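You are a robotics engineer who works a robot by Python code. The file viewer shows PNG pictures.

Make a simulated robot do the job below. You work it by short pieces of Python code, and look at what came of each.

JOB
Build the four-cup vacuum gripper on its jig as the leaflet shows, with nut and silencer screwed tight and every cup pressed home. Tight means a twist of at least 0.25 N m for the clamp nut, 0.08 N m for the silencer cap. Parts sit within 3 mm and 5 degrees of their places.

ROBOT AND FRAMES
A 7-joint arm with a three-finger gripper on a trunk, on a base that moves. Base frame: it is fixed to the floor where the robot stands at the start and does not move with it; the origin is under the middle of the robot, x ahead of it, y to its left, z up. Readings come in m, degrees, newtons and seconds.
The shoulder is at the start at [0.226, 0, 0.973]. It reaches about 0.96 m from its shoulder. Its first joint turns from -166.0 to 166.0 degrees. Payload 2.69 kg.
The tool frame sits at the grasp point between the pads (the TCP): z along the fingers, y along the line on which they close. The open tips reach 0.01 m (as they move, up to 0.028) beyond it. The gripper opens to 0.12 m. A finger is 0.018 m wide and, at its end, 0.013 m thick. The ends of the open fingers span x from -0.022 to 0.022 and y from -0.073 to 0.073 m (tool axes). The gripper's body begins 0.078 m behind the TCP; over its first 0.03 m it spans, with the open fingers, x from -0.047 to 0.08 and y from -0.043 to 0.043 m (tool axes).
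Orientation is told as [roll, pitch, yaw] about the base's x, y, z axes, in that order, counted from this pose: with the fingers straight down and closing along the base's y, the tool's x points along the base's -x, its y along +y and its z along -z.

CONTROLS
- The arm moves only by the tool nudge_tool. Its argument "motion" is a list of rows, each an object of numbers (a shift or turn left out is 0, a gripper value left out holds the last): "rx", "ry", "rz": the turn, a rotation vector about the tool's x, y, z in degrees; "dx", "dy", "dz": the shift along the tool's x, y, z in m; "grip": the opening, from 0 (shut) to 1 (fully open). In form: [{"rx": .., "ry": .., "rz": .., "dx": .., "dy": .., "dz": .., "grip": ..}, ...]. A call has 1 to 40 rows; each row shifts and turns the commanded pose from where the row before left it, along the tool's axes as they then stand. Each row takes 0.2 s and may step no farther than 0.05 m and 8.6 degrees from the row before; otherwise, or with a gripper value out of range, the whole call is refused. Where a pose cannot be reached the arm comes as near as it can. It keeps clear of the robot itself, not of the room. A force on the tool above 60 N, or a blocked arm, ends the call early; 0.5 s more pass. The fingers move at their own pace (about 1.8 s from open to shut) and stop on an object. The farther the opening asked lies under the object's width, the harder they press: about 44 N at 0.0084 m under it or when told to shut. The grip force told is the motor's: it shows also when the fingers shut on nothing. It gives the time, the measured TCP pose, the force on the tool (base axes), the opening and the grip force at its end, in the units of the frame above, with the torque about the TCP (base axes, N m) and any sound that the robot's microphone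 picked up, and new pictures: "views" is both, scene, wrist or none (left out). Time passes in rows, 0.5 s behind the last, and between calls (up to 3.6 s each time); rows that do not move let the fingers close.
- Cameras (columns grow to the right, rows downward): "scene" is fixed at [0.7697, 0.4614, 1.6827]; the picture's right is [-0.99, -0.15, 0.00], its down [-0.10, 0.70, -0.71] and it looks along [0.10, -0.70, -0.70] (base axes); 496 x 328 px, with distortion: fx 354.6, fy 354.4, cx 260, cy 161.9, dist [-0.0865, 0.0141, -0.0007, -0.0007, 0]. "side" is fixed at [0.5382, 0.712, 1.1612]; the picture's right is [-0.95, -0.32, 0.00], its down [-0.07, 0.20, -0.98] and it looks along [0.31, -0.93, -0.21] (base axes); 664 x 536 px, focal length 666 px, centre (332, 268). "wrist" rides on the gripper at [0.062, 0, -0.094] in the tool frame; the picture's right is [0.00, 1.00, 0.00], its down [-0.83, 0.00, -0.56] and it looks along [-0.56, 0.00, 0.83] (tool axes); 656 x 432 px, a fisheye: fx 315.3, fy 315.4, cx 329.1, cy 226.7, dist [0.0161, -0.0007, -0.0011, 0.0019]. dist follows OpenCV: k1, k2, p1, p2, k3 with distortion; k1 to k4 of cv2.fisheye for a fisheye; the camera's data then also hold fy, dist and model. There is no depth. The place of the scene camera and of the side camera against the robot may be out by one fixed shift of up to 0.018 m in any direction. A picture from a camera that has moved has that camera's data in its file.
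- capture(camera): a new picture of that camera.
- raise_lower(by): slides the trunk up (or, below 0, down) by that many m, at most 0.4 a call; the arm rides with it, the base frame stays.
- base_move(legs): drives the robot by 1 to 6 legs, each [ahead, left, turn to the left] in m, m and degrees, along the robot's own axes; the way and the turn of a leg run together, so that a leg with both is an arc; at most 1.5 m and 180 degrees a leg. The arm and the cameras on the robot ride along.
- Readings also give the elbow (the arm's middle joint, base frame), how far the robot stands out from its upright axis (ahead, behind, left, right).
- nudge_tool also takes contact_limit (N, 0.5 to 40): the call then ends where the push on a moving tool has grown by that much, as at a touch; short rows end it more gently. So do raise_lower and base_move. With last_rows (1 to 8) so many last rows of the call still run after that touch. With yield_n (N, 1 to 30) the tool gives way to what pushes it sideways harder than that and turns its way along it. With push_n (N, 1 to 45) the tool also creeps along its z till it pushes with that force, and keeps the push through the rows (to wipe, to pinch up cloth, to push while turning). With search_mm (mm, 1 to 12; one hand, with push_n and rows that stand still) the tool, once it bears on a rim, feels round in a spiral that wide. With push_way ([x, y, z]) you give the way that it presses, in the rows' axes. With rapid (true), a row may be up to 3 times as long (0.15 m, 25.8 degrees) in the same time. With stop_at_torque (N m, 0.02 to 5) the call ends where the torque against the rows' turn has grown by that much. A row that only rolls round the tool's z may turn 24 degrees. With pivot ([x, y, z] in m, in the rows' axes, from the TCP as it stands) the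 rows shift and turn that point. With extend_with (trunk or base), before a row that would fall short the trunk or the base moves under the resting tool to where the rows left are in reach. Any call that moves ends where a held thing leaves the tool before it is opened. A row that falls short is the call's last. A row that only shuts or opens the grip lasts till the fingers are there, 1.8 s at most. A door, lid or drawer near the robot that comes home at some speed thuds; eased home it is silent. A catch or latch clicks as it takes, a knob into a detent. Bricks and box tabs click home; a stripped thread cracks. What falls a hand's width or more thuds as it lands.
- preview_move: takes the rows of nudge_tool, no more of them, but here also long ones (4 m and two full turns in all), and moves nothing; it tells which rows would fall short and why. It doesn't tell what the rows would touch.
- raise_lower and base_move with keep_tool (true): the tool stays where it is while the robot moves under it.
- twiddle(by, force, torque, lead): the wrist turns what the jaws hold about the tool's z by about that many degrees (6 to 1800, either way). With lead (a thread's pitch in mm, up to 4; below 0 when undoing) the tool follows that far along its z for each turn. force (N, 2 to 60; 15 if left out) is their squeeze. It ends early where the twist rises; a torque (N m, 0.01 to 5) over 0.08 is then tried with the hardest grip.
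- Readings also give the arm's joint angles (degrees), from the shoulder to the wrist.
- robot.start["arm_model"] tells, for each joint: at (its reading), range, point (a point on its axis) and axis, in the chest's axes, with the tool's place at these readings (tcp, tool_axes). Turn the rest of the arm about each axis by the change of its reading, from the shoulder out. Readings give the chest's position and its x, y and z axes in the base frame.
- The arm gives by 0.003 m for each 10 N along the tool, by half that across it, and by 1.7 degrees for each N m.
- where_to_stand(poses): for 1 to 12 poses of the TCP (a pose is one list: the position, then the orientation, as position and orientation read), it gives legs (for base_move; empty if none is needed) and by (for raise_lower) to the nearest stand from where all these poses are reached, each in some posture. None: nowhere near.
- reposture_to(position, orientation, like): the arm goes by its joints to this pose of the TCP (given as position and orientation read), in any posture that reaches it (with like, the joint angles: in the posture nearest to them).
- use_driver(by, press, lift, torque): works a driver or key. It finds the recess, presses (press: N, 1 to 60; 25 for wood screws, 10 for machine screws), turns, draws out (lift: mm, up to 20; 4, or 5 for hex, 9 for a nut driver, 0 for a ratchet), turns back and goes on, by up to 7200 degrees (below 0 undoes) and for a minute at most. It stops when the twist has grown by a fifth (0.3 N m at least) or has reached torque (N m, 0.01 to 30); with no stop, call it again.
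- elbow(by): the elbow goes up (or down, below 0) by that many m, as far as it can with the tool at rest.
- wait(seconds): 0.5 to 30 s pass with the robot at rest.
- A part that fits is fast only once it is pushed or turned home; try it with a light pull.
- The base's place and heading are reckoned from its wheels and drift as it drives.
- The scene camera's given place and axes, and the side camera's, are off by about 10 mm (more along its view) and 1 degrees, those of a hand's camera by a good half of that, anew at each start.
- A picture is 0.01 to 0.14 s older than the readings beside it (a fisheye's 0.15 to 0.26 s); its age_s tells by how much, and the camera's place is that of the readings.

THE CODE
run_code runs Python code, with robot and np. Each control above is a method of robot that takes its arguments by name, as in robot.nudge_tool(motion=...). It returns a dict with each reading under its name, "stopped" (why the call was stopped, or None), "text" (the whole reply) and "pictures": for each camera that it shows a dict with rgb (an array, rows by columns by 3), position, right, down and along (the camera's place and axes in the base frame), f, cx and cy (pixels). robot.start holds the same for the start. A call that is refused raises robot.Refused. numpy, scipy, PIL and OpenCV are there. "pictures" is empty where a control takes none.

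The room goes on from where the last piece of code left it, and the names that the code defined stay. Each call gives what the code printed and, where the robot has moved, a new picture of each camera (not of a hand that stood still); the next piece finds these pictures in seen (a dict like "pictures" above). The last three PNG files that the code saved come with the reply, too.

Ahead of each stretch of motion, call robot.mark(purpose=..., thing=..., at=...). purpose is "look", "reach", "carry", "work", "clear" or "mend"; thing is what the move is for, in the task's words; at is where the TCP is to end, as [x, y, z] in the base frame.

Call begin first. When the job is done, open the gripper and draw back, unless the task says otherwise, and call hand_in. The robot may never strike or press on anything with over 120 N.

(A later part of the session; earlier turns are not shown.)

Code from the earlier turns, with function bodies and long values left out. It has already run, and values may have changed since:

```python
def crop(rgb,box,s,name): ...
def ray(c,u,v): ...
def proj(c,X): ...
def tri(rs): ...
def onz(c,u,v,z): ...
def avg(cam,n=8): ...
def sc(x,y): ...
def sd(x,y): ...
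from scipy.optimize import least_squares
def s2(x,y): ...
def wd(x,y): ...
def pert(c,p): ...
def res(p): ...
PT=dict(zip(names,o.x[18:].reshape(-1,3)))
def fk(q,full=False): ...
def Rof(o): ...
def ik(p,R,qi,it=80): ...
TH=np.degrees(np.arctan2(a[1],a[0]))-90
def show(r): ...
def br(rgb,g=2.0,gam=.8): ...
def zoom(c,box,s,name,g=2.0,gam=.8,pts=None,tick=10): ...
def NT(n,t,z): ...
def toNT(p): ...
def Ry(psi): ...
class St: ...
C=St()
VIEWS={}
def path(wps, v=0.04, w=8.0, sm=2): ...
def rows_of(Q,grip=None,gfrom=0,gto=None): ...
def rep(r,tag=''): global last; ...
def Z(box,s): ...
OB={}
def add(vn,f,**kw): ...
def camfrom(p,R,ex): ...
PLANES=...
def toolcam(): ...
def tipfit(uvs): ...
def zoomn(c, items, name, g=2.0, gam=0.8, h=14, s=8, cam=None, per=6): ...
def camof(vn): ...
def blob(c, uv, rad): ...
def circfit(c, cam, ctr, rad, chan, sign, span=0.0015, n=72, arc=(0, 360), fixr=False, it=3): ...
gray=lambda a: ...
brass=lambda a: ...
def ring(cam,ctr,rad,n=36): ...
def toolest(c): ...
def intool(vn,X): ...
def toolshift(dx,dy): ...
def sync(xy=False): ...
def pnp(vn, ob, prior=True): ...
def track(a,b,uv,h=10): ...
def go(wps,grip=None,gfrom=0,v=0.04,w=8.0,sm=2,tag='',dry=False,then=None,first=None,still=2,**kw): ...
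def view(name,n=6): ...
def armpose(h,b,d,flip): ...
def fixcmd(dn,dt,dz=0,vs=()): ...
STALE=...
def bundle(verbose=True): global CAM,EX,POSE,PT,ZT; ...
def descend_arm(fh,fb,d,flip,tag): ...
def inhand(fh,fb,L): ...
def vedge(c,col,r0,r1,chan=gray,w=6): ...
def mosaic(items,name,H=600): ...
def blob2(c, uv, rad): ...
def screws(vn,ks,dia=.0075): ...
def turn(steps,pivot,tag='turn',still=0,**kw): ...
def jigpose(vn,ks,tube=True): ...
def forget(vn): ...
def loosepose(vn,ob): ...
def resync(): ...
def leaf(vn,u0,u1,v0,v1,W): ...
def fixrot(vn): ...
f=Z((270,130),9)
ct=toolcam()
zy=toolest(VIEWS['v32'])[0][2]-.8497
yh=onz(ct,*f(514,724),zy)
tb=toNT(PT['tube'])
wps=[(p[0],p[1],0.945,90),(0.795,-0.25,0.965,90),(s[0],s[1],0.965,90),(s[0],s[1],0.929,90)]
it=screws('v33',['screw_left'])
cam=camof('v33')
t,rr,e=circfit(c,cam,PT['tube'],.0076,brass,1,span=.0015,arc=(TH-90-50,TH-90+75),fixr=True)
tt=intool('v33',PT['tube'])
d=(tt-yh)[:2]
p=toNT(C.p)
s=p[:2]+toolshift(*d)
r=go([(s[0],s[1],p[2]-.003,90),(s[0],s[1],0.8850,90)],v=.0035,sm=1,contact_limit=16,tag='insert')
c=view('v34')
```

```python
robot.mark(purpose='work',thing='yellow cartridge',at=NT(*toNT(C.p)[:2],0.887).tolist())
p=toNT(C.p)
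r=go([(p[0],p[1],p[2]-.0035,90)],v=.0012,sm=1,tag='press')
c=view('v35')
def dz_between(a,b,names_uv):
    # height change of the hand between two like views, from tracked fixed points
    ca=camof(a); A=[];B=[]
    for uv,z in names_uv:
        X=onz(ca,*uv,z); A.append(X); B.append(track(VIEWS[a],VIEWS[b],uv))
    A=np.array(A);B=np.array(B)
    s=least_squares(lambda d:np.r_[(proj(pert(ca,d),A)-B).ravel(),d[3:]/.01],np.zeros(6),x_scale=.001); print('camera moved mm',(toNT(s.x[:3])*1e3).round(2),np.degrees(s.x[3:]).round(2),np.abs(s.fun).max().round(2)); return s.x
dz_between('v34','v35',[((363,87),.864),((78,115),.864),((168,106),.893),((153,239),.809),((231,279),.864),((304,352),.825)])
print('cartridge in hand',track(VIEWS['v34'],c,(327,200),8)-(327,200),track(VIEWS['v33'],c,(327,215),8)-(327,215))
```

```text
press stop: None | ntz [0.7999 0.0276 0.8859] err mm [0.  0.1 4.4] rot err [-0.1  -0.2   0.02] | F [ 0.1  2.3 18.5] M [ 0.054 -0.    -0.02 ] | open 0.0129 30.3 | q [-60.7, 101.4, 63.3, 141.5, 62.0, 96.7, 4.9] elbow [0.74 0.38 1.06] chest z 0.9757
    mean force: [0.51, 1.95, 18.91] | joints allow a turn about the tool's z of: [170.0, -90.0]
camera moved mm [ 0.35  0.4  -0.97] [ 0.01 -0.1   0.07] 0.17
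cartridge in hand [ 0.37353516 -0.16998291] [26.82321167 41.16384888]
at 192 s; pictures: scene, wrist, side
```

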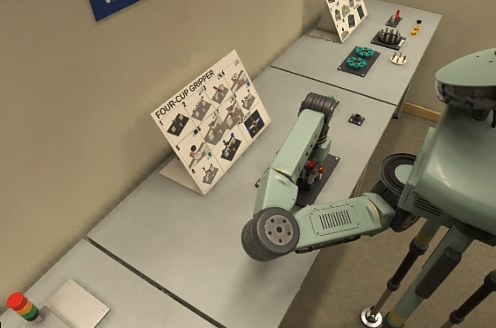

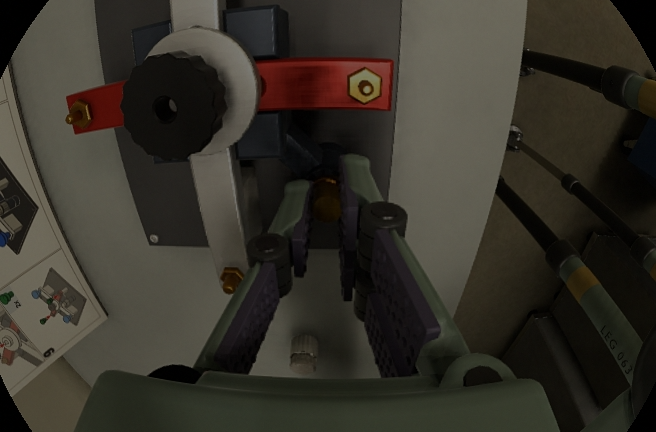

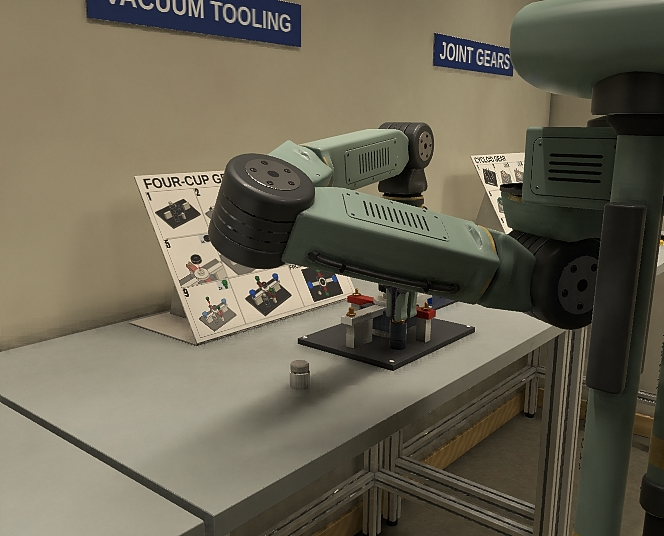

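```python
p=toNT(C.p)
r=go([(p[0],p[1],p[2]-.002,90)],v=.001,sm=1,tag='press')
c=view('v36')
dz_between('v35','v36',[((364,87),.864),((79,115),.864),((168,106),.893),((153,239),.809),((231,279),.864),((304,352),.825)])
mosaic([(VIEWS['v34'],(300,160,355,230),3),(VIEWS['v35'],(300,160,355,230),3),(c,(300,160,355,230),3)],'a.png',600)
```

```text
press stop: None | ntz [0.7998 0.0277 0.8855] err mm [-0.1  0.1  6. ] rot err [ 0.   -0.4   0.02] | F [ 2.1  4.4 24.2] M [ 0.148 -0.048  0.   ] | open 0.0129 29.6 | q [-60.7, 101.5, 63.4, 141.6, 62.2, 96.7, 4.7] elbow [0.74 0.38 1.06] chest z 0.9753
    mean force: [2.75, 2.84, 24.37] | joints allow a turn about the tool's z of: [170.0, -90.0]
camera moved mm [-0.24 -0.05 -0.28] [ 0.02 -0.1   0.04] 0.18
at 194 s; pictures: scene, wrist, side, a.png
```

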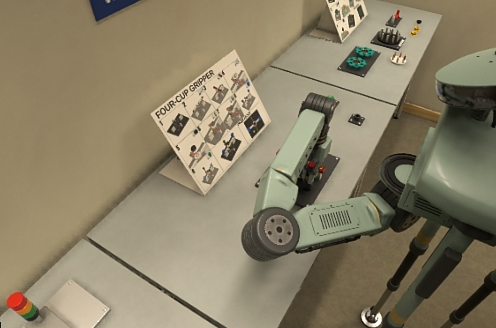

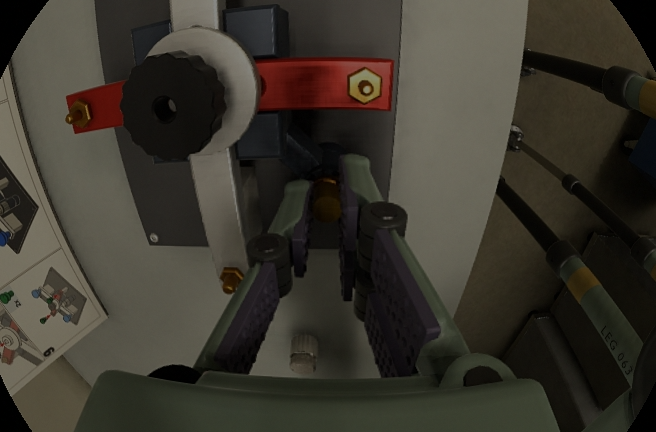

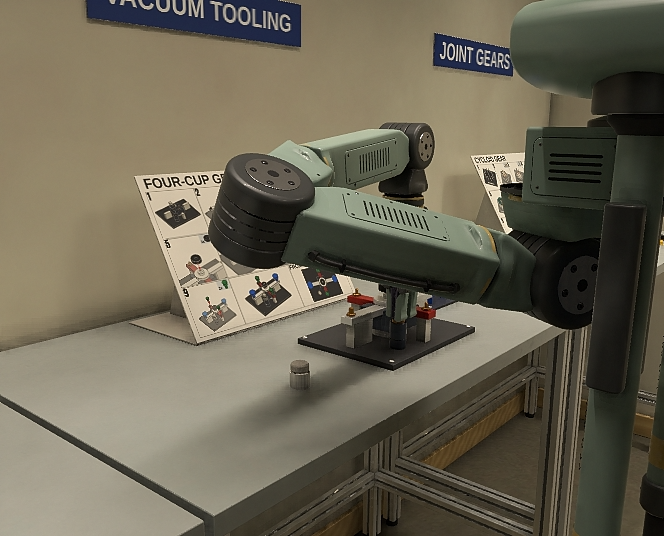

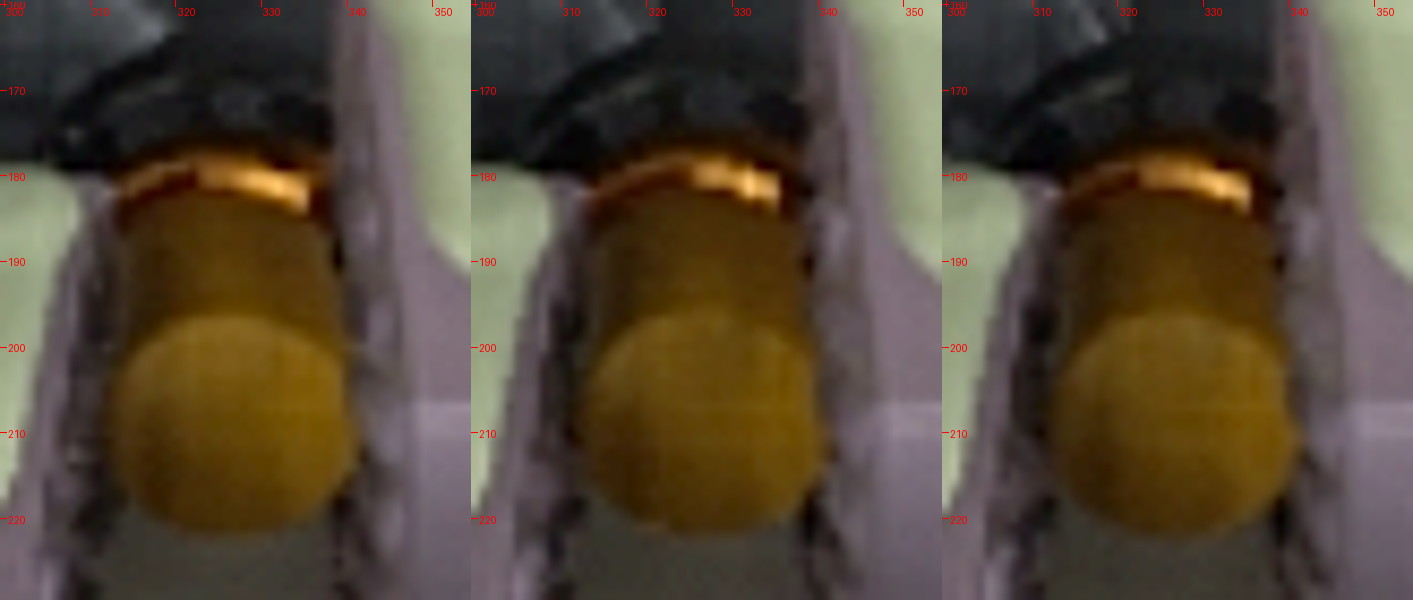

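```python
g=toNT(PT['sil']); p=toNT(C.p)
robot.mark(purpose='clear',thing='yellow cartridge',at=NT(p[0],p[1],0.93).tolist())
r=robot.nudge_tool(motion=[dict(dz=-.0035),dict(dz=-.003),dict(grip=.026/.12)]); C.p=C.p+[0,0,.0065]; C.g=.026/.12; rep(r,'release')
robot.mark(purpose='reach',thing='silencer cap',at=NT(g[0],g[1],0.838).tolist())
wps=[(p[0],p[1],0.93,90),(0.815,0.15,0.93,135),(g[0],g[1],0.905,165),(g[0],g[1],0.875,165)]
go(wps,grip=.040/.12,gfrom=2,dry=True); go(wps,grip=.040/.12,gfrom=2,tag='over sil')
c=view('v37'); zoom(c,(270,120,390,230),9,'a.png',1.8,.8,pts=ring(camof('v37'),PT['sil'],.012)); zoom(avg('side'),(370,270,440,340),13,'c.png',1.3,.8)
```

```text
release stop: None | ntz [0.7992 0.027  0.8846] err mm [-0.7 -0.5 -1.4] rot err [-0.4   0.1   0.12] | F [ 0.4 -0.1 -0.7] M [-0.006 -0.013  0.   ] | open 0.0256 0.0 | q [-60.6, 101.3, 63.5, 141.6, 62.0, 96.5, 4.7] elbow [0.74 0.38 1.06] chest z 0.9748
    joints allow a turn about the tool's z of: [170.0, -90.0]
16 every row is in reach
over sil stop: None | ntz [0.8246 0.2288 0.8729] err mm [ 0.5 -0.4 -2.1] rot err [-0.44 -0.09 -0.18] | F [ 0.4 -0.2 -0.7] M [ 0.009  0.004 -0.02 ] | open 0.0396 0.1 | q [-97.2, 103.7, 71.0, 134.6, 66.7, 93.1, -25.1] elbow [0.53 0.44 1.07] chest z 0.9766
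    mean force: [0.57, -0.26, 0.1] | joints allow a turn about the tool's z of: [200.0, -40.0]
at 198 s; pictures: scene, wrist, side, a.png, c.png
```

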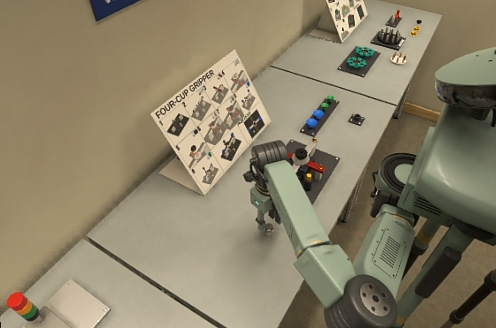

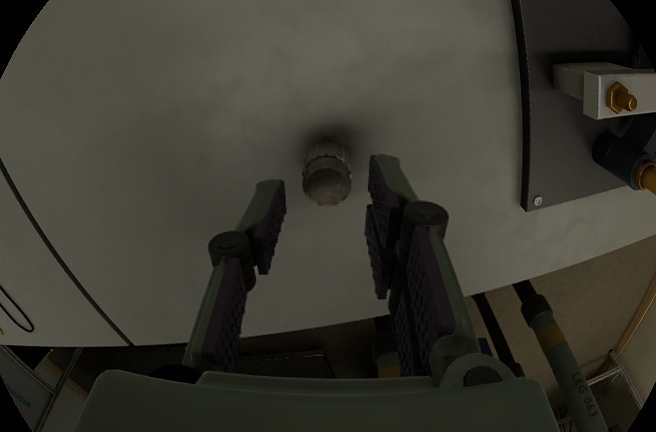

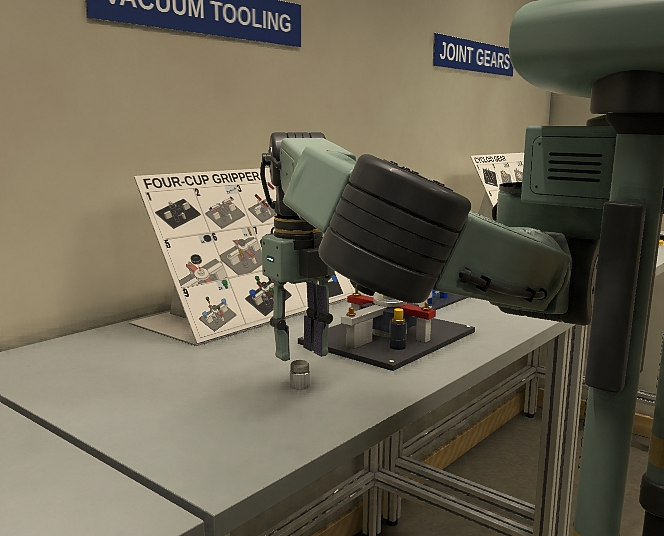

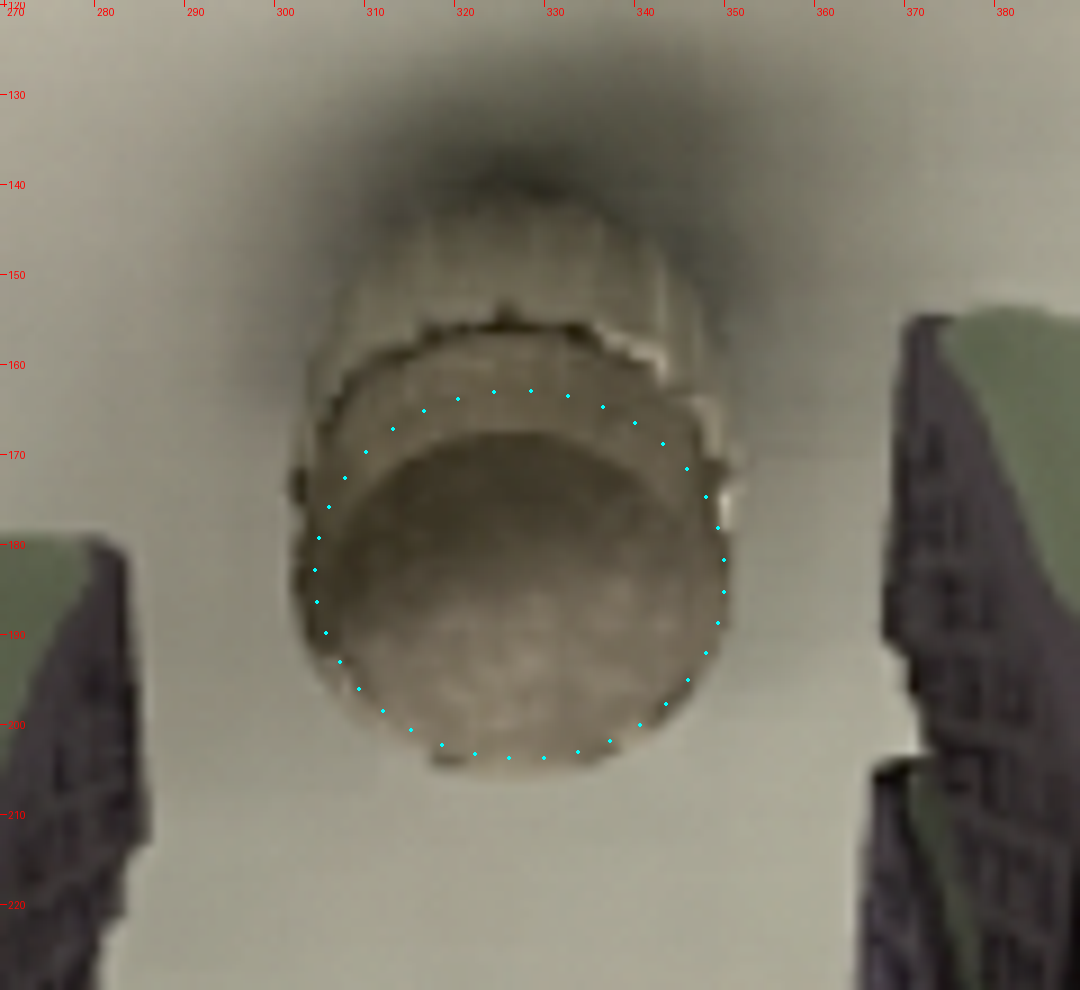

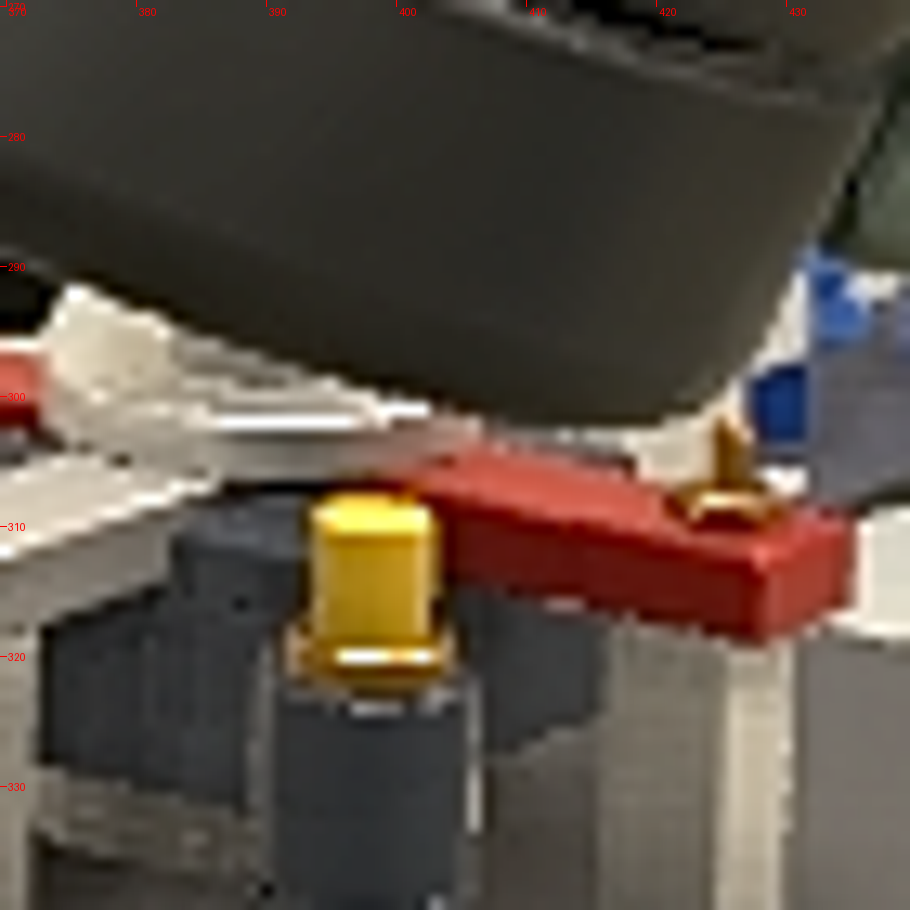

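```python
fixrot('v37'); c=VIEWS['v37']; print(c['position'][2]-.0943)
fixcmd(0,0,-.0015,('v37',))
it=screws('v37',['screw_near']); cam=camof('v37'); f=Z((270,120),9)
Y=onz(cam,*f(513,607),.8299); e=toolest(c)[0]; print(toNT(Y),toNT(e),np.linalg.norm(onz(cam,*f(293,580),.828)-onz(cam,*f(733,580),.828)))
p=toNT(C.p); s=p[:2]+(toNT(Y)-toNT(e))[:2]+toolshift(0,-.0005)
go([(s[0],s[1],0.8378,165)],v=.013,then=0.016/.12,tag='grasp sil')
c=view('v38'); zoom(c,(270,150,390,260),9,'a.png',2.4,.8); zoom(avg('side'),(260,335,340,405),12,'c.png',1.5,.8)
```

```text
tilt by camera [-0.4   0.04 -0.3 ] by reading [-0.44 -0.09 -0.18]
0.8722000000000001
screw_near [537.4 200.5] [0.6 0.5]; 
[0.82278409 0.22976575 0.8299    ] [0.82465567 0.22992616 0.87281923] 0.026005103239473467
grasp sil stop: None | ntz [0.8222 0.2283 0.8358] err mm [-0.2 -1.1 -2. ] rot err [0.08 0.29 0.32] | F [0.5 0.5 0.5] M [ 0.002 -0.032  0.01 ] | open 0.0261 39.6 | q [-97.1, 102.0, 76.5, 137.1, 71.8, 90.4, -26.7] elbow [0.53 0.44 1.06] chest z 0.9765
    mean force: [0.26, 0.07, 0.04] | joints allow a turn about the tool's z of: [200.0, -60.0]
at 200 s; pictures: scene, wrist, side, a.png, c.png
```

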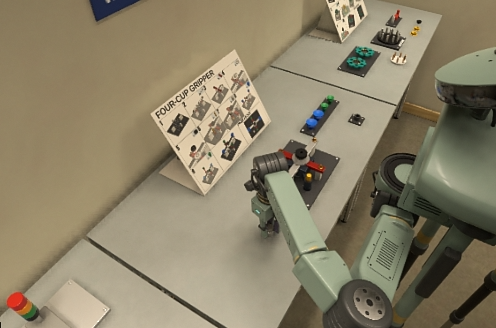

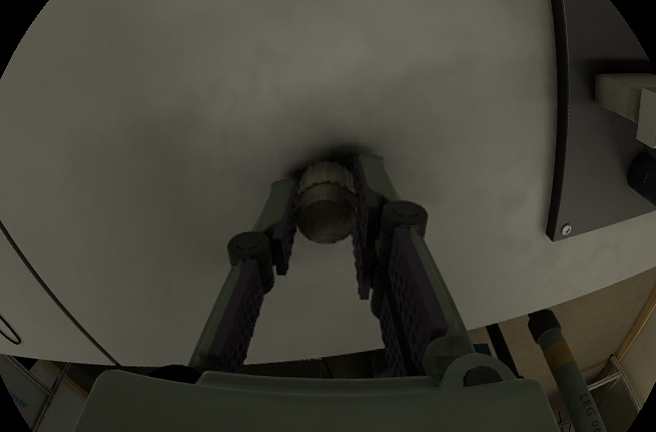

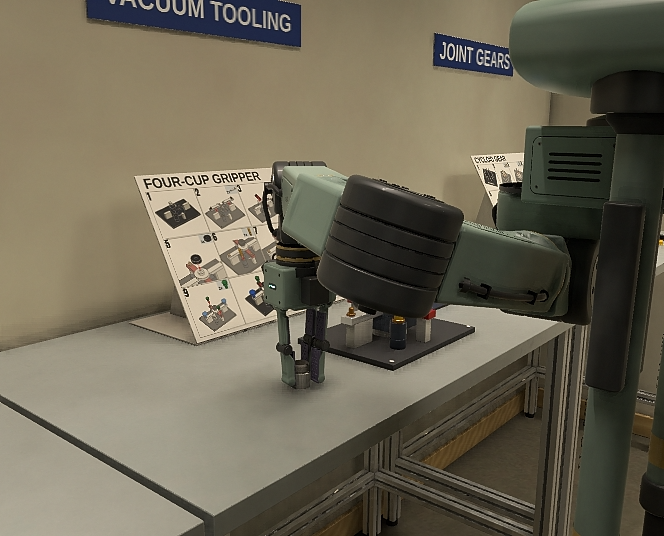

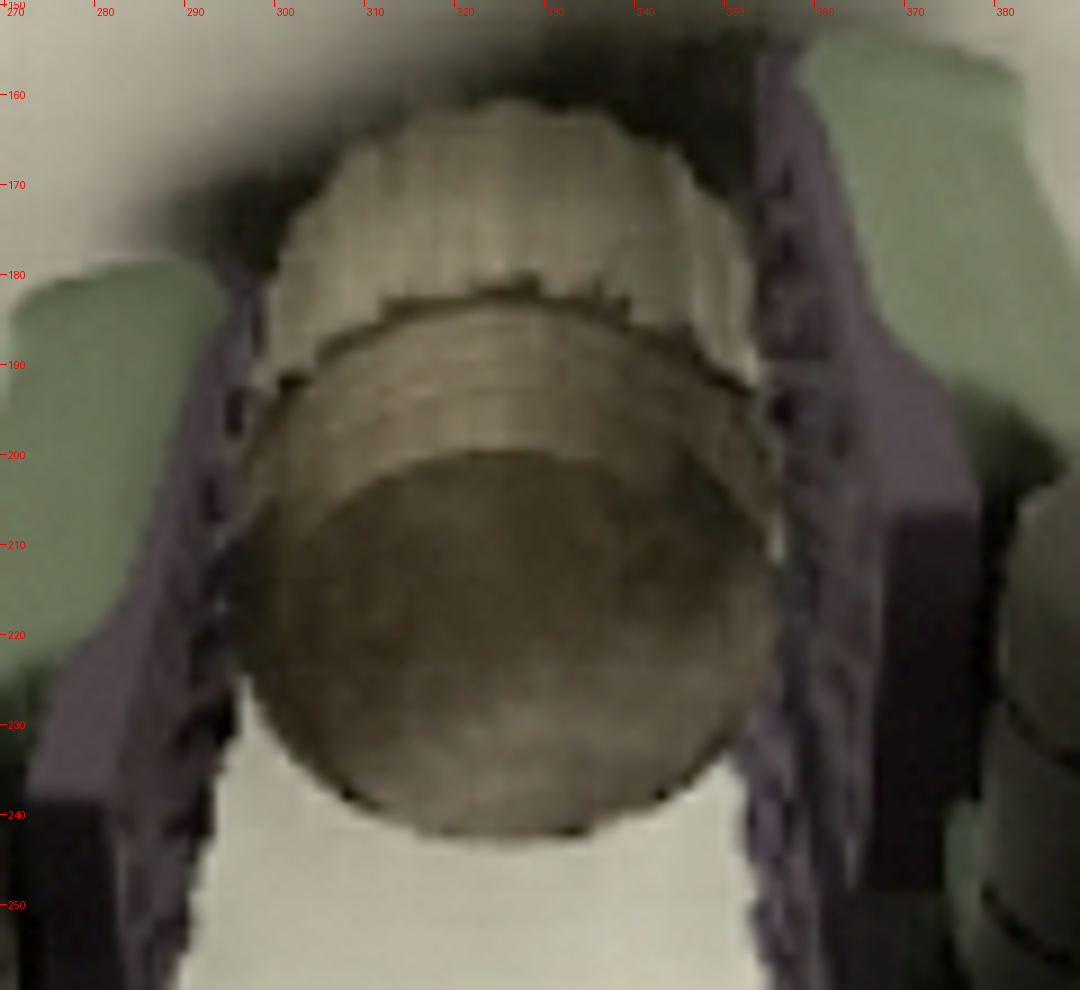

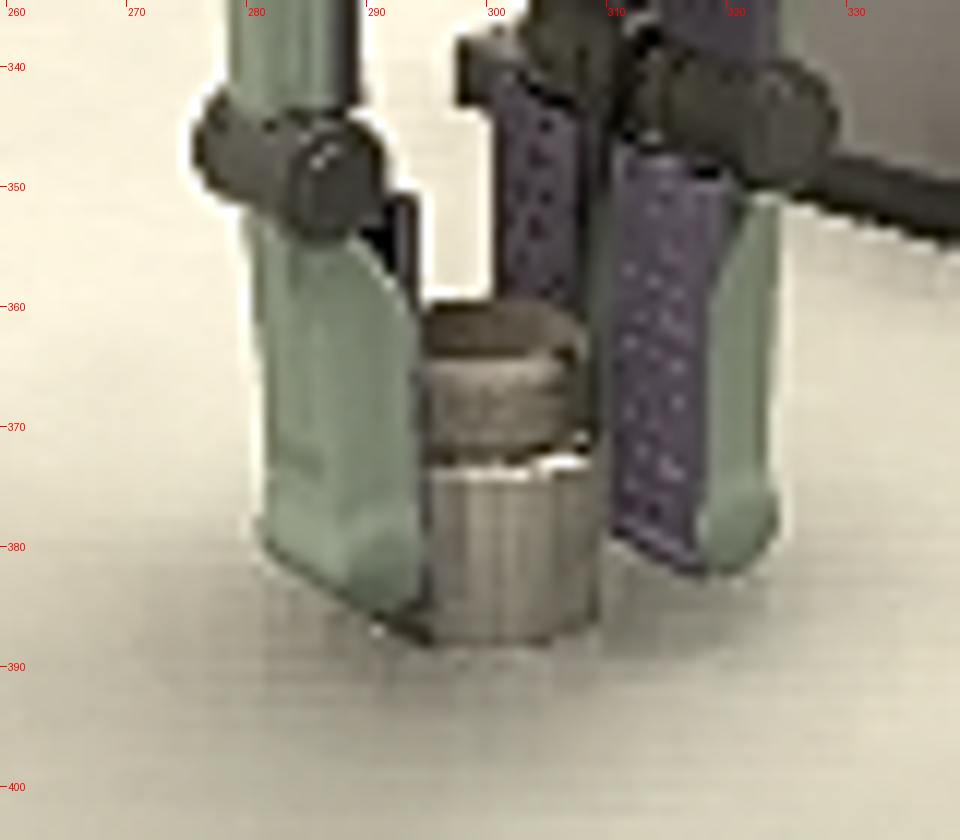

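```python
c=VIEWS['v38']; print(c['position'][2]-.0943); it=screws('v38',['screw_near']); ct=toolcam(); f=Z((270,150),9)
for z in(.005,.006,.008):
    a,b=onz(ct,*f(228,620),z+.002),onz(ct,*f(781,620),z+.002); u,v=onz(ct,*f(505,449),z),onz(ct,*f(505,843),z+.001); print(z,np.linalg.norm(a-b).round(4),((a+b)/2).round(4),((u+v)/2).round(4),np.linalg.norm(u-v).round(4), onz(ct,*f(510,98),z+.0319).round(4))
X,e=tri([ray(CAM['v5'],*Z((170,30),4.5)(1016,437)),ray(CAM['v18'],*Z((220,0),6)(213,808)),ray(CAM['v2'],*Z((260,5),6)(606,697))]); print('hub corner',toNT(X),e)
X,e=tri([ray(CAM['v18'],*Z((220,0),6)(1080,812)),ray(CAM['v2'],*Z((260,5),6)(52,880)),ray(CAM['v1'],*Z((0,10),5)(519,447))]); print('hub corner',toNT(X),e)
for z in(.848,.85,.852):
    t,rr,e=circfit(VIEWS['v5'],CAM['v5'],np.r_[PT['tube'][:2],z],.0125,gray,-1,span=.0015); print(z,toNT(t).round(4),round(rr,4))
```

```text
0.8357000000000001
screw_near [565.9 228.6] [0.9 1.4]; 
0.005 0.0262 [0.0012 0.0005 0.007 ] [0.0002 0.0006 0.0055] 0.0227 [0.0156 0.0003 0.0369]
0.006 0.0264 [0.0006 0.0005 0.008 ] [-0.0005  0.0006  0.0065] 0.0229 [0.0152 0.0003 0.0379]
0.008 0.0268 [-0.0007  0.0005  0.01  ] [-0.0018  0.0005  0.0085] 0.0233 [0.0144 0.0003 0.0399]
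hub corner [0.82003292 0.00945747 0.85537397] [0.0003537995175423352, 0.0008456820772724501, 0.0005025895099853466]
hub corner [ 0.82035329 -0.05991204  0.85430134] [0.0005476530419570403, 0.0004036113836522658, 0.0002446655994267517]
0.848 [0.7993 0.0304 0.848 ] 0.0124
0.85 [0.7999 0.0296 0.85  ] 0.0122
0.852 [0.8006 0.0288 0.852 ] 0.012
at 200 s; pictures: none, as the robot has not moved
```

```python
fixcmd(0,0,-.001); sh=np.array([.0005,.0005])
tb=toNT(PT['tube']); p=toNT(C.p); s=tb[:2]-toolshift(*sh)
robot.mark(purpose='carry',thing='silencer cap',at=NT(s[0],s[1],0.89).tolist())
wps=[(p[0],p[1],0.89,165),(0.812,0.16,0.933,165),(s[0],s[1],0.933,165),(s[0],s[1],0.9135,165)]
go(wps,dry=True); go(wps,tag='cap over bore')
c=view('v39'); zoom(c,(270,130,390,260),8,'a.png',2.4,.8,pts=ring(camof('v39'),PT['tube'],.0095)); zoom(avg('side'),(365,260,440,335),12,'c.png',1.5,.8)
```

```text
12 every row is in reach
cap over bore stop: None | ntz [0.7996 0.0305 0.9123] err mm [ 0.2  0.  -1.2] rot err [0.17 0.26 0.42] | F [-0.5 -0.9  0. ] M [-0.037 -0.015  0.01 ] | open 0.0261 41.0 | q [-64.9, 109.8, 61.3, 139.2, 55.5, 92.3, -65.3] elbow [0.71 0.38 1.11] chest z 0.9768
    mean force: [-0.5, 0.51, 0.15] | joints allow a turn about the tool's z of: [250.0, -40.0]
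at 203 s; pictures: scene, wrist, side, a.png, c.png
```

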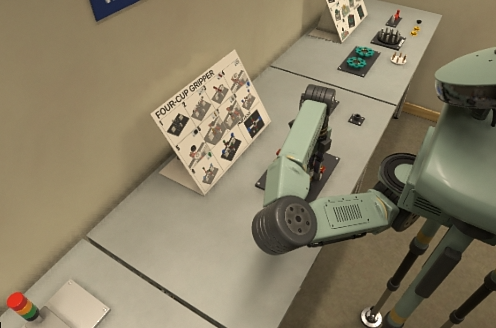

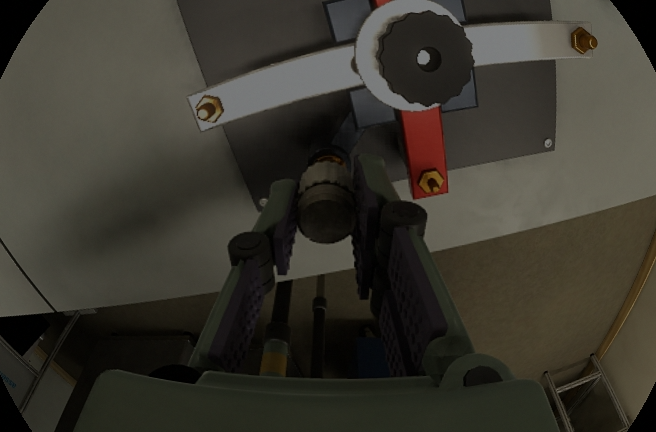

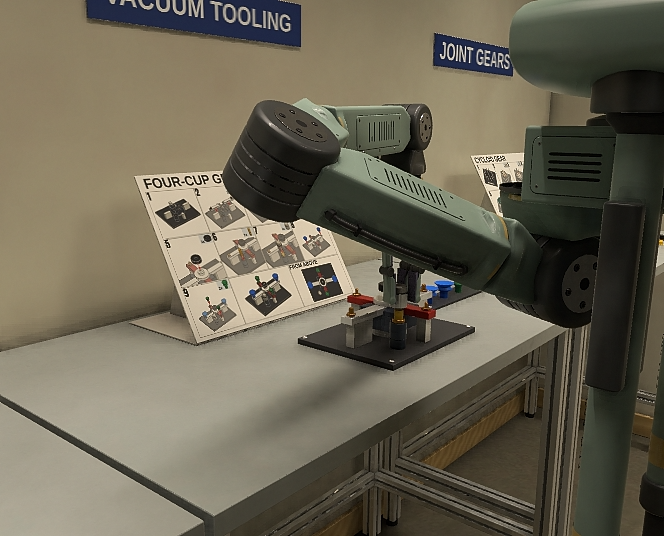

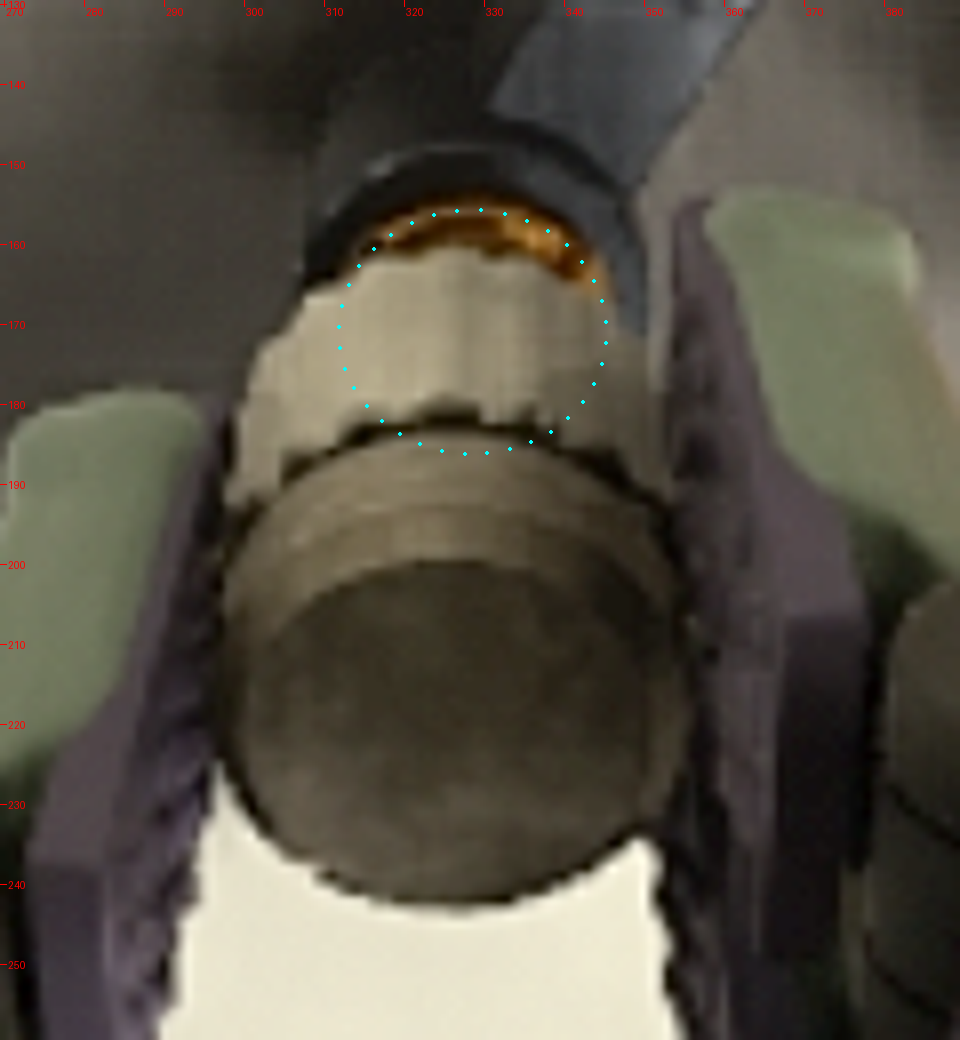

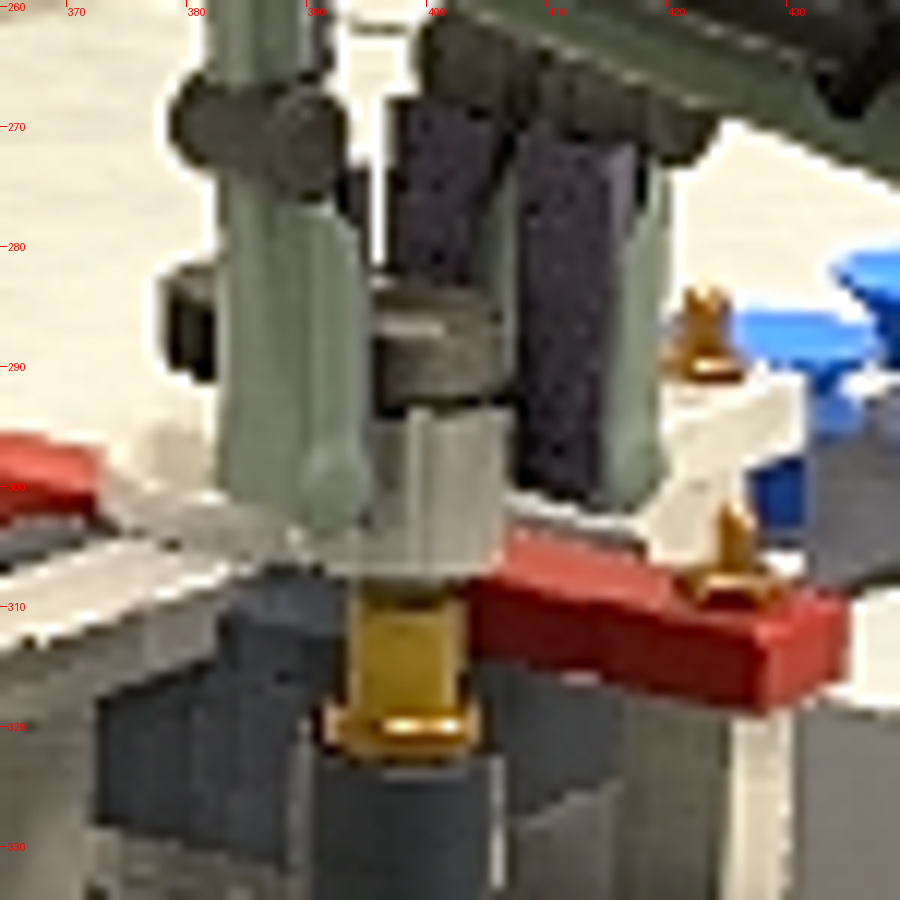

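```python
c=VIEWS['v39']; c['cmd']=(c['cmd'][0]+[0,0,-.001],c['read'][1]); it=screws('v39',['screw_right'])
mosaic([(c,(185,88,235,138),1.8),(c,(405,160,455,210),2.5),(c,(560,15,610,65),2.5),(c,(402,32,452,82),2)],'a.png',400)
c=VIEWS['v26']; mosaic([(c,(190,180,240,230),2),(c,(422,122,472,172),2.5),(c,(337,272,387,322),2.5)],'b.png',400)
c=VIEWS['v34']; mosaic([(c,(338,62,388,112),2),(c,(53,90,103,140),2.5),(c,(207,255,257,305),2.5)],'c.png',400)
```

```text
screw_right [548.4 143.2] [-0.6 -0.4];
at 203 s; pictures: a.png, b.png, c.png
```

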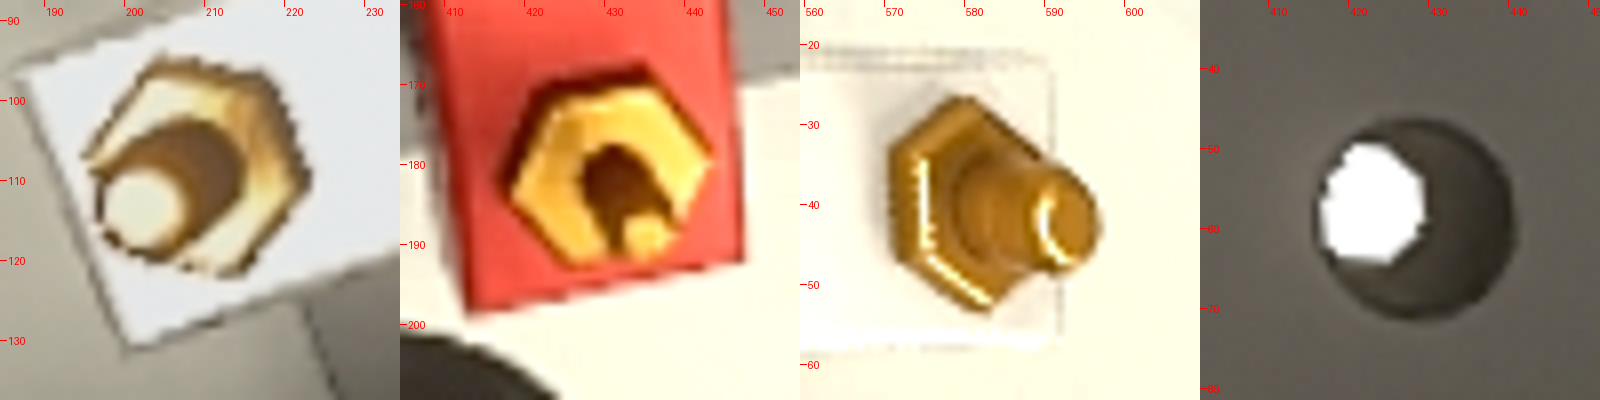

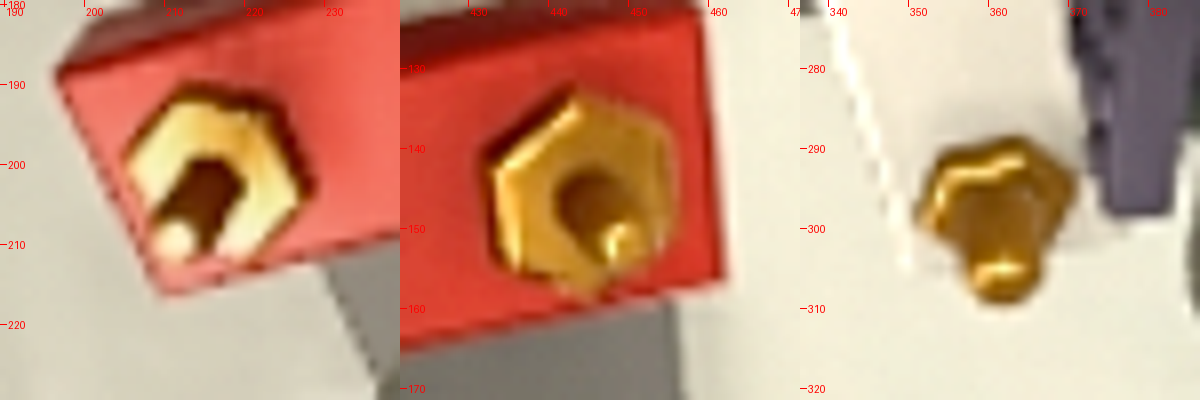

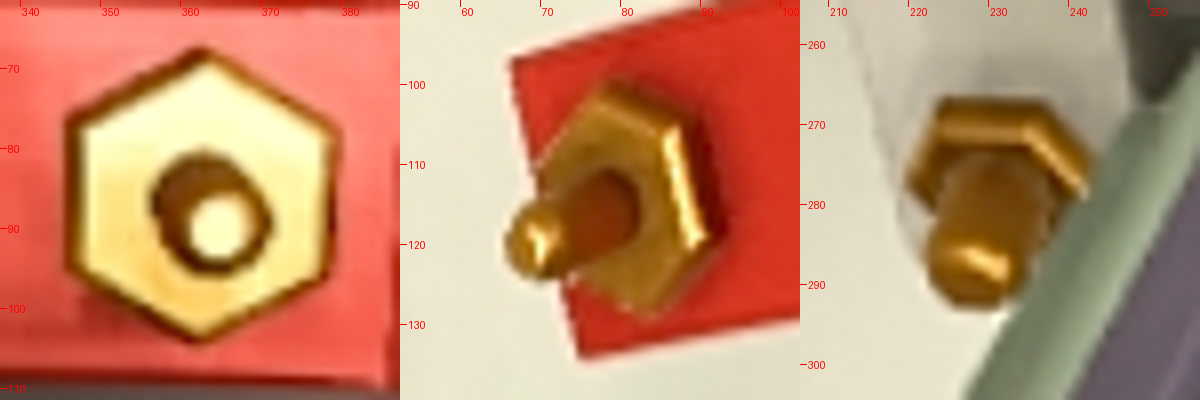

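```python
add('v39',Z((185,88),8),barbL=(141,207)); add('v39',Z((405,160),8),barbF=(647-400,238)); add('v39',Z((560,15),8),barbR=(1076-800,224)); OB['screw_right']['v39']=tuple(it['screw_right'])
add('v26',Z((190,180),8),barbF=(176,240)); add('v26',Z((422,122),8),barbB=(624-400,246)); add('v26',Z((337,272),8),barbR=(1002-800,282))
add('v34',Z((338,62),8),barbF=(217,227)); add('v34',Z((53,90),8),barbB=(530-400,245)); add('v34',Z((207,255),8),barbL=(974-800,281))
OB['screw_left']['v34']=tuple(screws('v34',['screw_left'])['screw_left']); STALE['v34']=np.r_[.001,.001,.003,.003,.003,.003]
OB['tube'].pop('v29',None); OB['tube'].pop('v33',None); OB['screw_left'].pop('v21',None)
for v in('v20','v29','v31','v32','v39'): STALE[v]=np.r_[.0007,.0007,.001,.002,.002,.002]
PLANES.append(('barbL','barbR','barbF','barbB'))
bundle()
print([ (k,toNT(PT[k]).round(4)) for k in('barbL','barbR','barbF','barbB','rack3','rack4')])
print('tube in tool',intool('v39',PT['tube']))
```

```text
screw_left [153.6 238.6] [-0.  -0.1]; 
cost 98.9 EX mm [ 10.73   3.17 -12.11] deg [ 0.55 -0.06 -0.15] sd [0.22 0.23 0.85] [0.04 0.05 0.06] ztip 0.01
v1 [-0.6 -0.   0.3] [ 0.03 -0.03  0.04] rms 0.27 [('supR2', [-1.0, -0.1])]
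v2 [ 1.1  1.5 -0.4] [ 0.03 -0.01  0.49] rms 0.26 [('sil', [1.5, 0.1])]
v0 [4.1 1.5 0.5] [-0.1   0.05 -0.19] rms 0.52 [('stud', [-0.6, 1.1]), ('tube', [0.3, 1.3])]
v3 [-0.4 -0.2  0.3] [ 0.01 -0.05  0.03] rms 0.12 []
v4 [ 0.2  0.3 -0.3] [0.   0.02 0.03] rms 0.11 []
v5 [-0.  -0.5  3.8] [ 0.02 -0.05 -0.08] rms 0.21 []
v6 [-0.2 -0.4  0.3] [-0.01 -0.04  0.01] rms 0.16 []
v8 [-0.5 -0.4  0. ] [-0.    0.01  0.01] rms 0.05 []
v9 [-0.1  0.3 -0.2] [ 0.01 -0.01 -0.01] rms 0.07 []
v10 [ 0.2  0.2 -0. ] [-0.01 -0.02  0.01] rms 0.3 []
v11 [ 0.6  0.2 -0.3] [ 0.   -0.03  0.03] rms 0.09 []
v12 [0.1 0.1 0.1] [-0.02 -0.02  0.02] rms 0.26 []
v14 [-0.3  0.4  0.6] [ 0.06  0.05 -0.02] rms 0.18 []
v15 [ 0.2 -0.2  0.1] [-0.01 -0.01 -0.01] rms 0.08 []
v16 [-0.4  0.  -0.1] [0.01 0.01 0.01] rms 0.18 []
v17 [ 0.  -0.1 -0. ] [-0.   -0.    0.01] rms 0.03 []
v18 [-0.3 -0.3 -0.3] [-0.04  0.01 -0.03] rms 0.21 []
v19 [0.2 0.2 0.2] [0.   0.01 0.03] rms 0.19 []
v20 [ 0.4 -0.5 -0.6] [-0.02 -0.04  0.02] rms 0.1 []
v22 [ 0.1  0.3 -0. ] [ 0.01 -0.01  0.01] rms 0.19 []
v23 [ 0.1 -0.1 -0.1] [-0.   -0.04  0.01] rms 0.12 []
v26 [ 0.3  0.3 -0. ] [ 0.02 -0.02 -0.  ] rms 0.15 []
v27 [ 0.7 -0.1  0.1] [-0.03 -0.02 -0.03] rms 0.1 []
v29 [-0.8 -0.6  0.6] [-0.02  0.06 -0.01] rms 0.07 []
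v31 [-1.3  0.   0.3] [ 0.09  0.02 -0.06] rms 0.1 []
v32 [-1.  -0.4 -0.2] [-0.    0.01  0.  ] rms 0.06 []
v33 [-0.  -0.8 -0.5] [-0.03  0.05 -0.03] rms 0.27 []
v34 [0.1 0.4 0.7] [-0.14  0.08 -0.04] rms 0.09 []
v39 [0.2 0.2 0.5] [0.02 0.07 0.01] rms 0.25 []
stud [0.8548, -0.0251, 0.8833]; tube [0.7997, 0.0297, 0.8548]; nut [0.7347, 0.3222, 0.8149]; sil [0.824, 0.229, 0.8299]; yel [0.7855, -0.3855, 0.8498]; b1 [0.9153, -0.2457, 0.8341]; b2 [0.9151, -0.3056, 0.8342]; g1 [0.9154, -0.3654, 0.8346]; g2 [0.9155, -0.4253, 0.8345]; disc [0.9461, 0.2101, 0.8141]; L1hole [0.8623, 0.3859, 0.8101]; L1barb [0.9321, 0.3475, 0.8217]; R1hole [1.0774, 0.4356, 0.8102]; R1barb [1.069, 0.39, 0.8223]; R2hole [1.1824, 0.3338, 0.8101]; R2barb [1.1389, 0.3498, 0.8223]; L2hole [0.7505, -0.2201, 0.8102]; L2barb [0.8132, -0.2705, 0.8223]; pinF [0.8307, -0.0253, 0.8569]; pinL [0.8546, -0.0012, 0.8569]; pinB [0.8786, -0.0251, 0.857]; pinR [0.8547, -0.0491, 0.8569]; supF1 [0.7792, -0.0333, 0.8482]; supL1 [0.8465, 0.0331, 0.8483]; supB1 [0.9125, -0.0328, 0.8482]; barbL [0.8547, 0.0791, 0.8732]; barbR [0.8548, -0.1293, 0.8731]; barbB [0.9246, -0.0248, 0.873]; barbF [0.7846, -0.0255, 0.8731]
Traceback (most recent call last):
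  File "code67", line 10, in <module>
    print([ (k,toNT(PT[k]).round(4)) for k in('barbL','barbR','barbF','barbB','rack3','rack4')])
                    ~~^^^
KeyError: 'rack4'
at 203 s; pictures: none, as the robot has not moved
```

```python
tt=intool('v39',PT['tube']); print(tt); d=tt[:2]-sh; assert np.abs(d).max()<.002
C.R=POSE['v39'][1].copy()
p=toNT(C.p); s=p[:2]+toolshift(*d)
r=go([(s[0],s[1],p[2]-.002,165),(s[0],s[1],0.8875,165)],v=.0025,sm=1,contact_limit=4,tag='set cap')
if r['stopped']: sync()
c=view('v40'); zoom(c,(270,130,390,260),8,'a.png',2.4,.8); zoom(avg('side'),(365,270,440,345),12,'c.png',1.5,.8)
BARB=[((208,108),.864),((430,180),.864),((583,40),.864),((548,143),.809),((428,58),.893)]
```

```text
[0.00042774 0.00170344 0.05818987]
set cap stop: stopped in row 11: the force on the tool changed by as much as was asked; the commanded pose now lies on the row's line, as far along as the tool got | ntz [0.7991 0.0295 0.8925] err mm [0.2 0.1 5. ] rot err [ 0.29 -0.08  0.12] | F [-4.7  1.5  0.2] M [-0.048 -0.041  0.03 ] | open 0.0261 41.2 | q [-64.8, 109.2, 64.2, 141.3, 58.3, 90.2, -66.1] elbow [0.71 0.38 1.11] chest z 0.9768
    joints allow a turn about the tool's z of: [250.0, -50.0] | stopped in row 11: the force on the tool changed by as much as was asked; the commanded pose now lies on the row's line, as far along as the tool got
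at 206 s; pictures: scene, wrist, side, a.png, c.png
```

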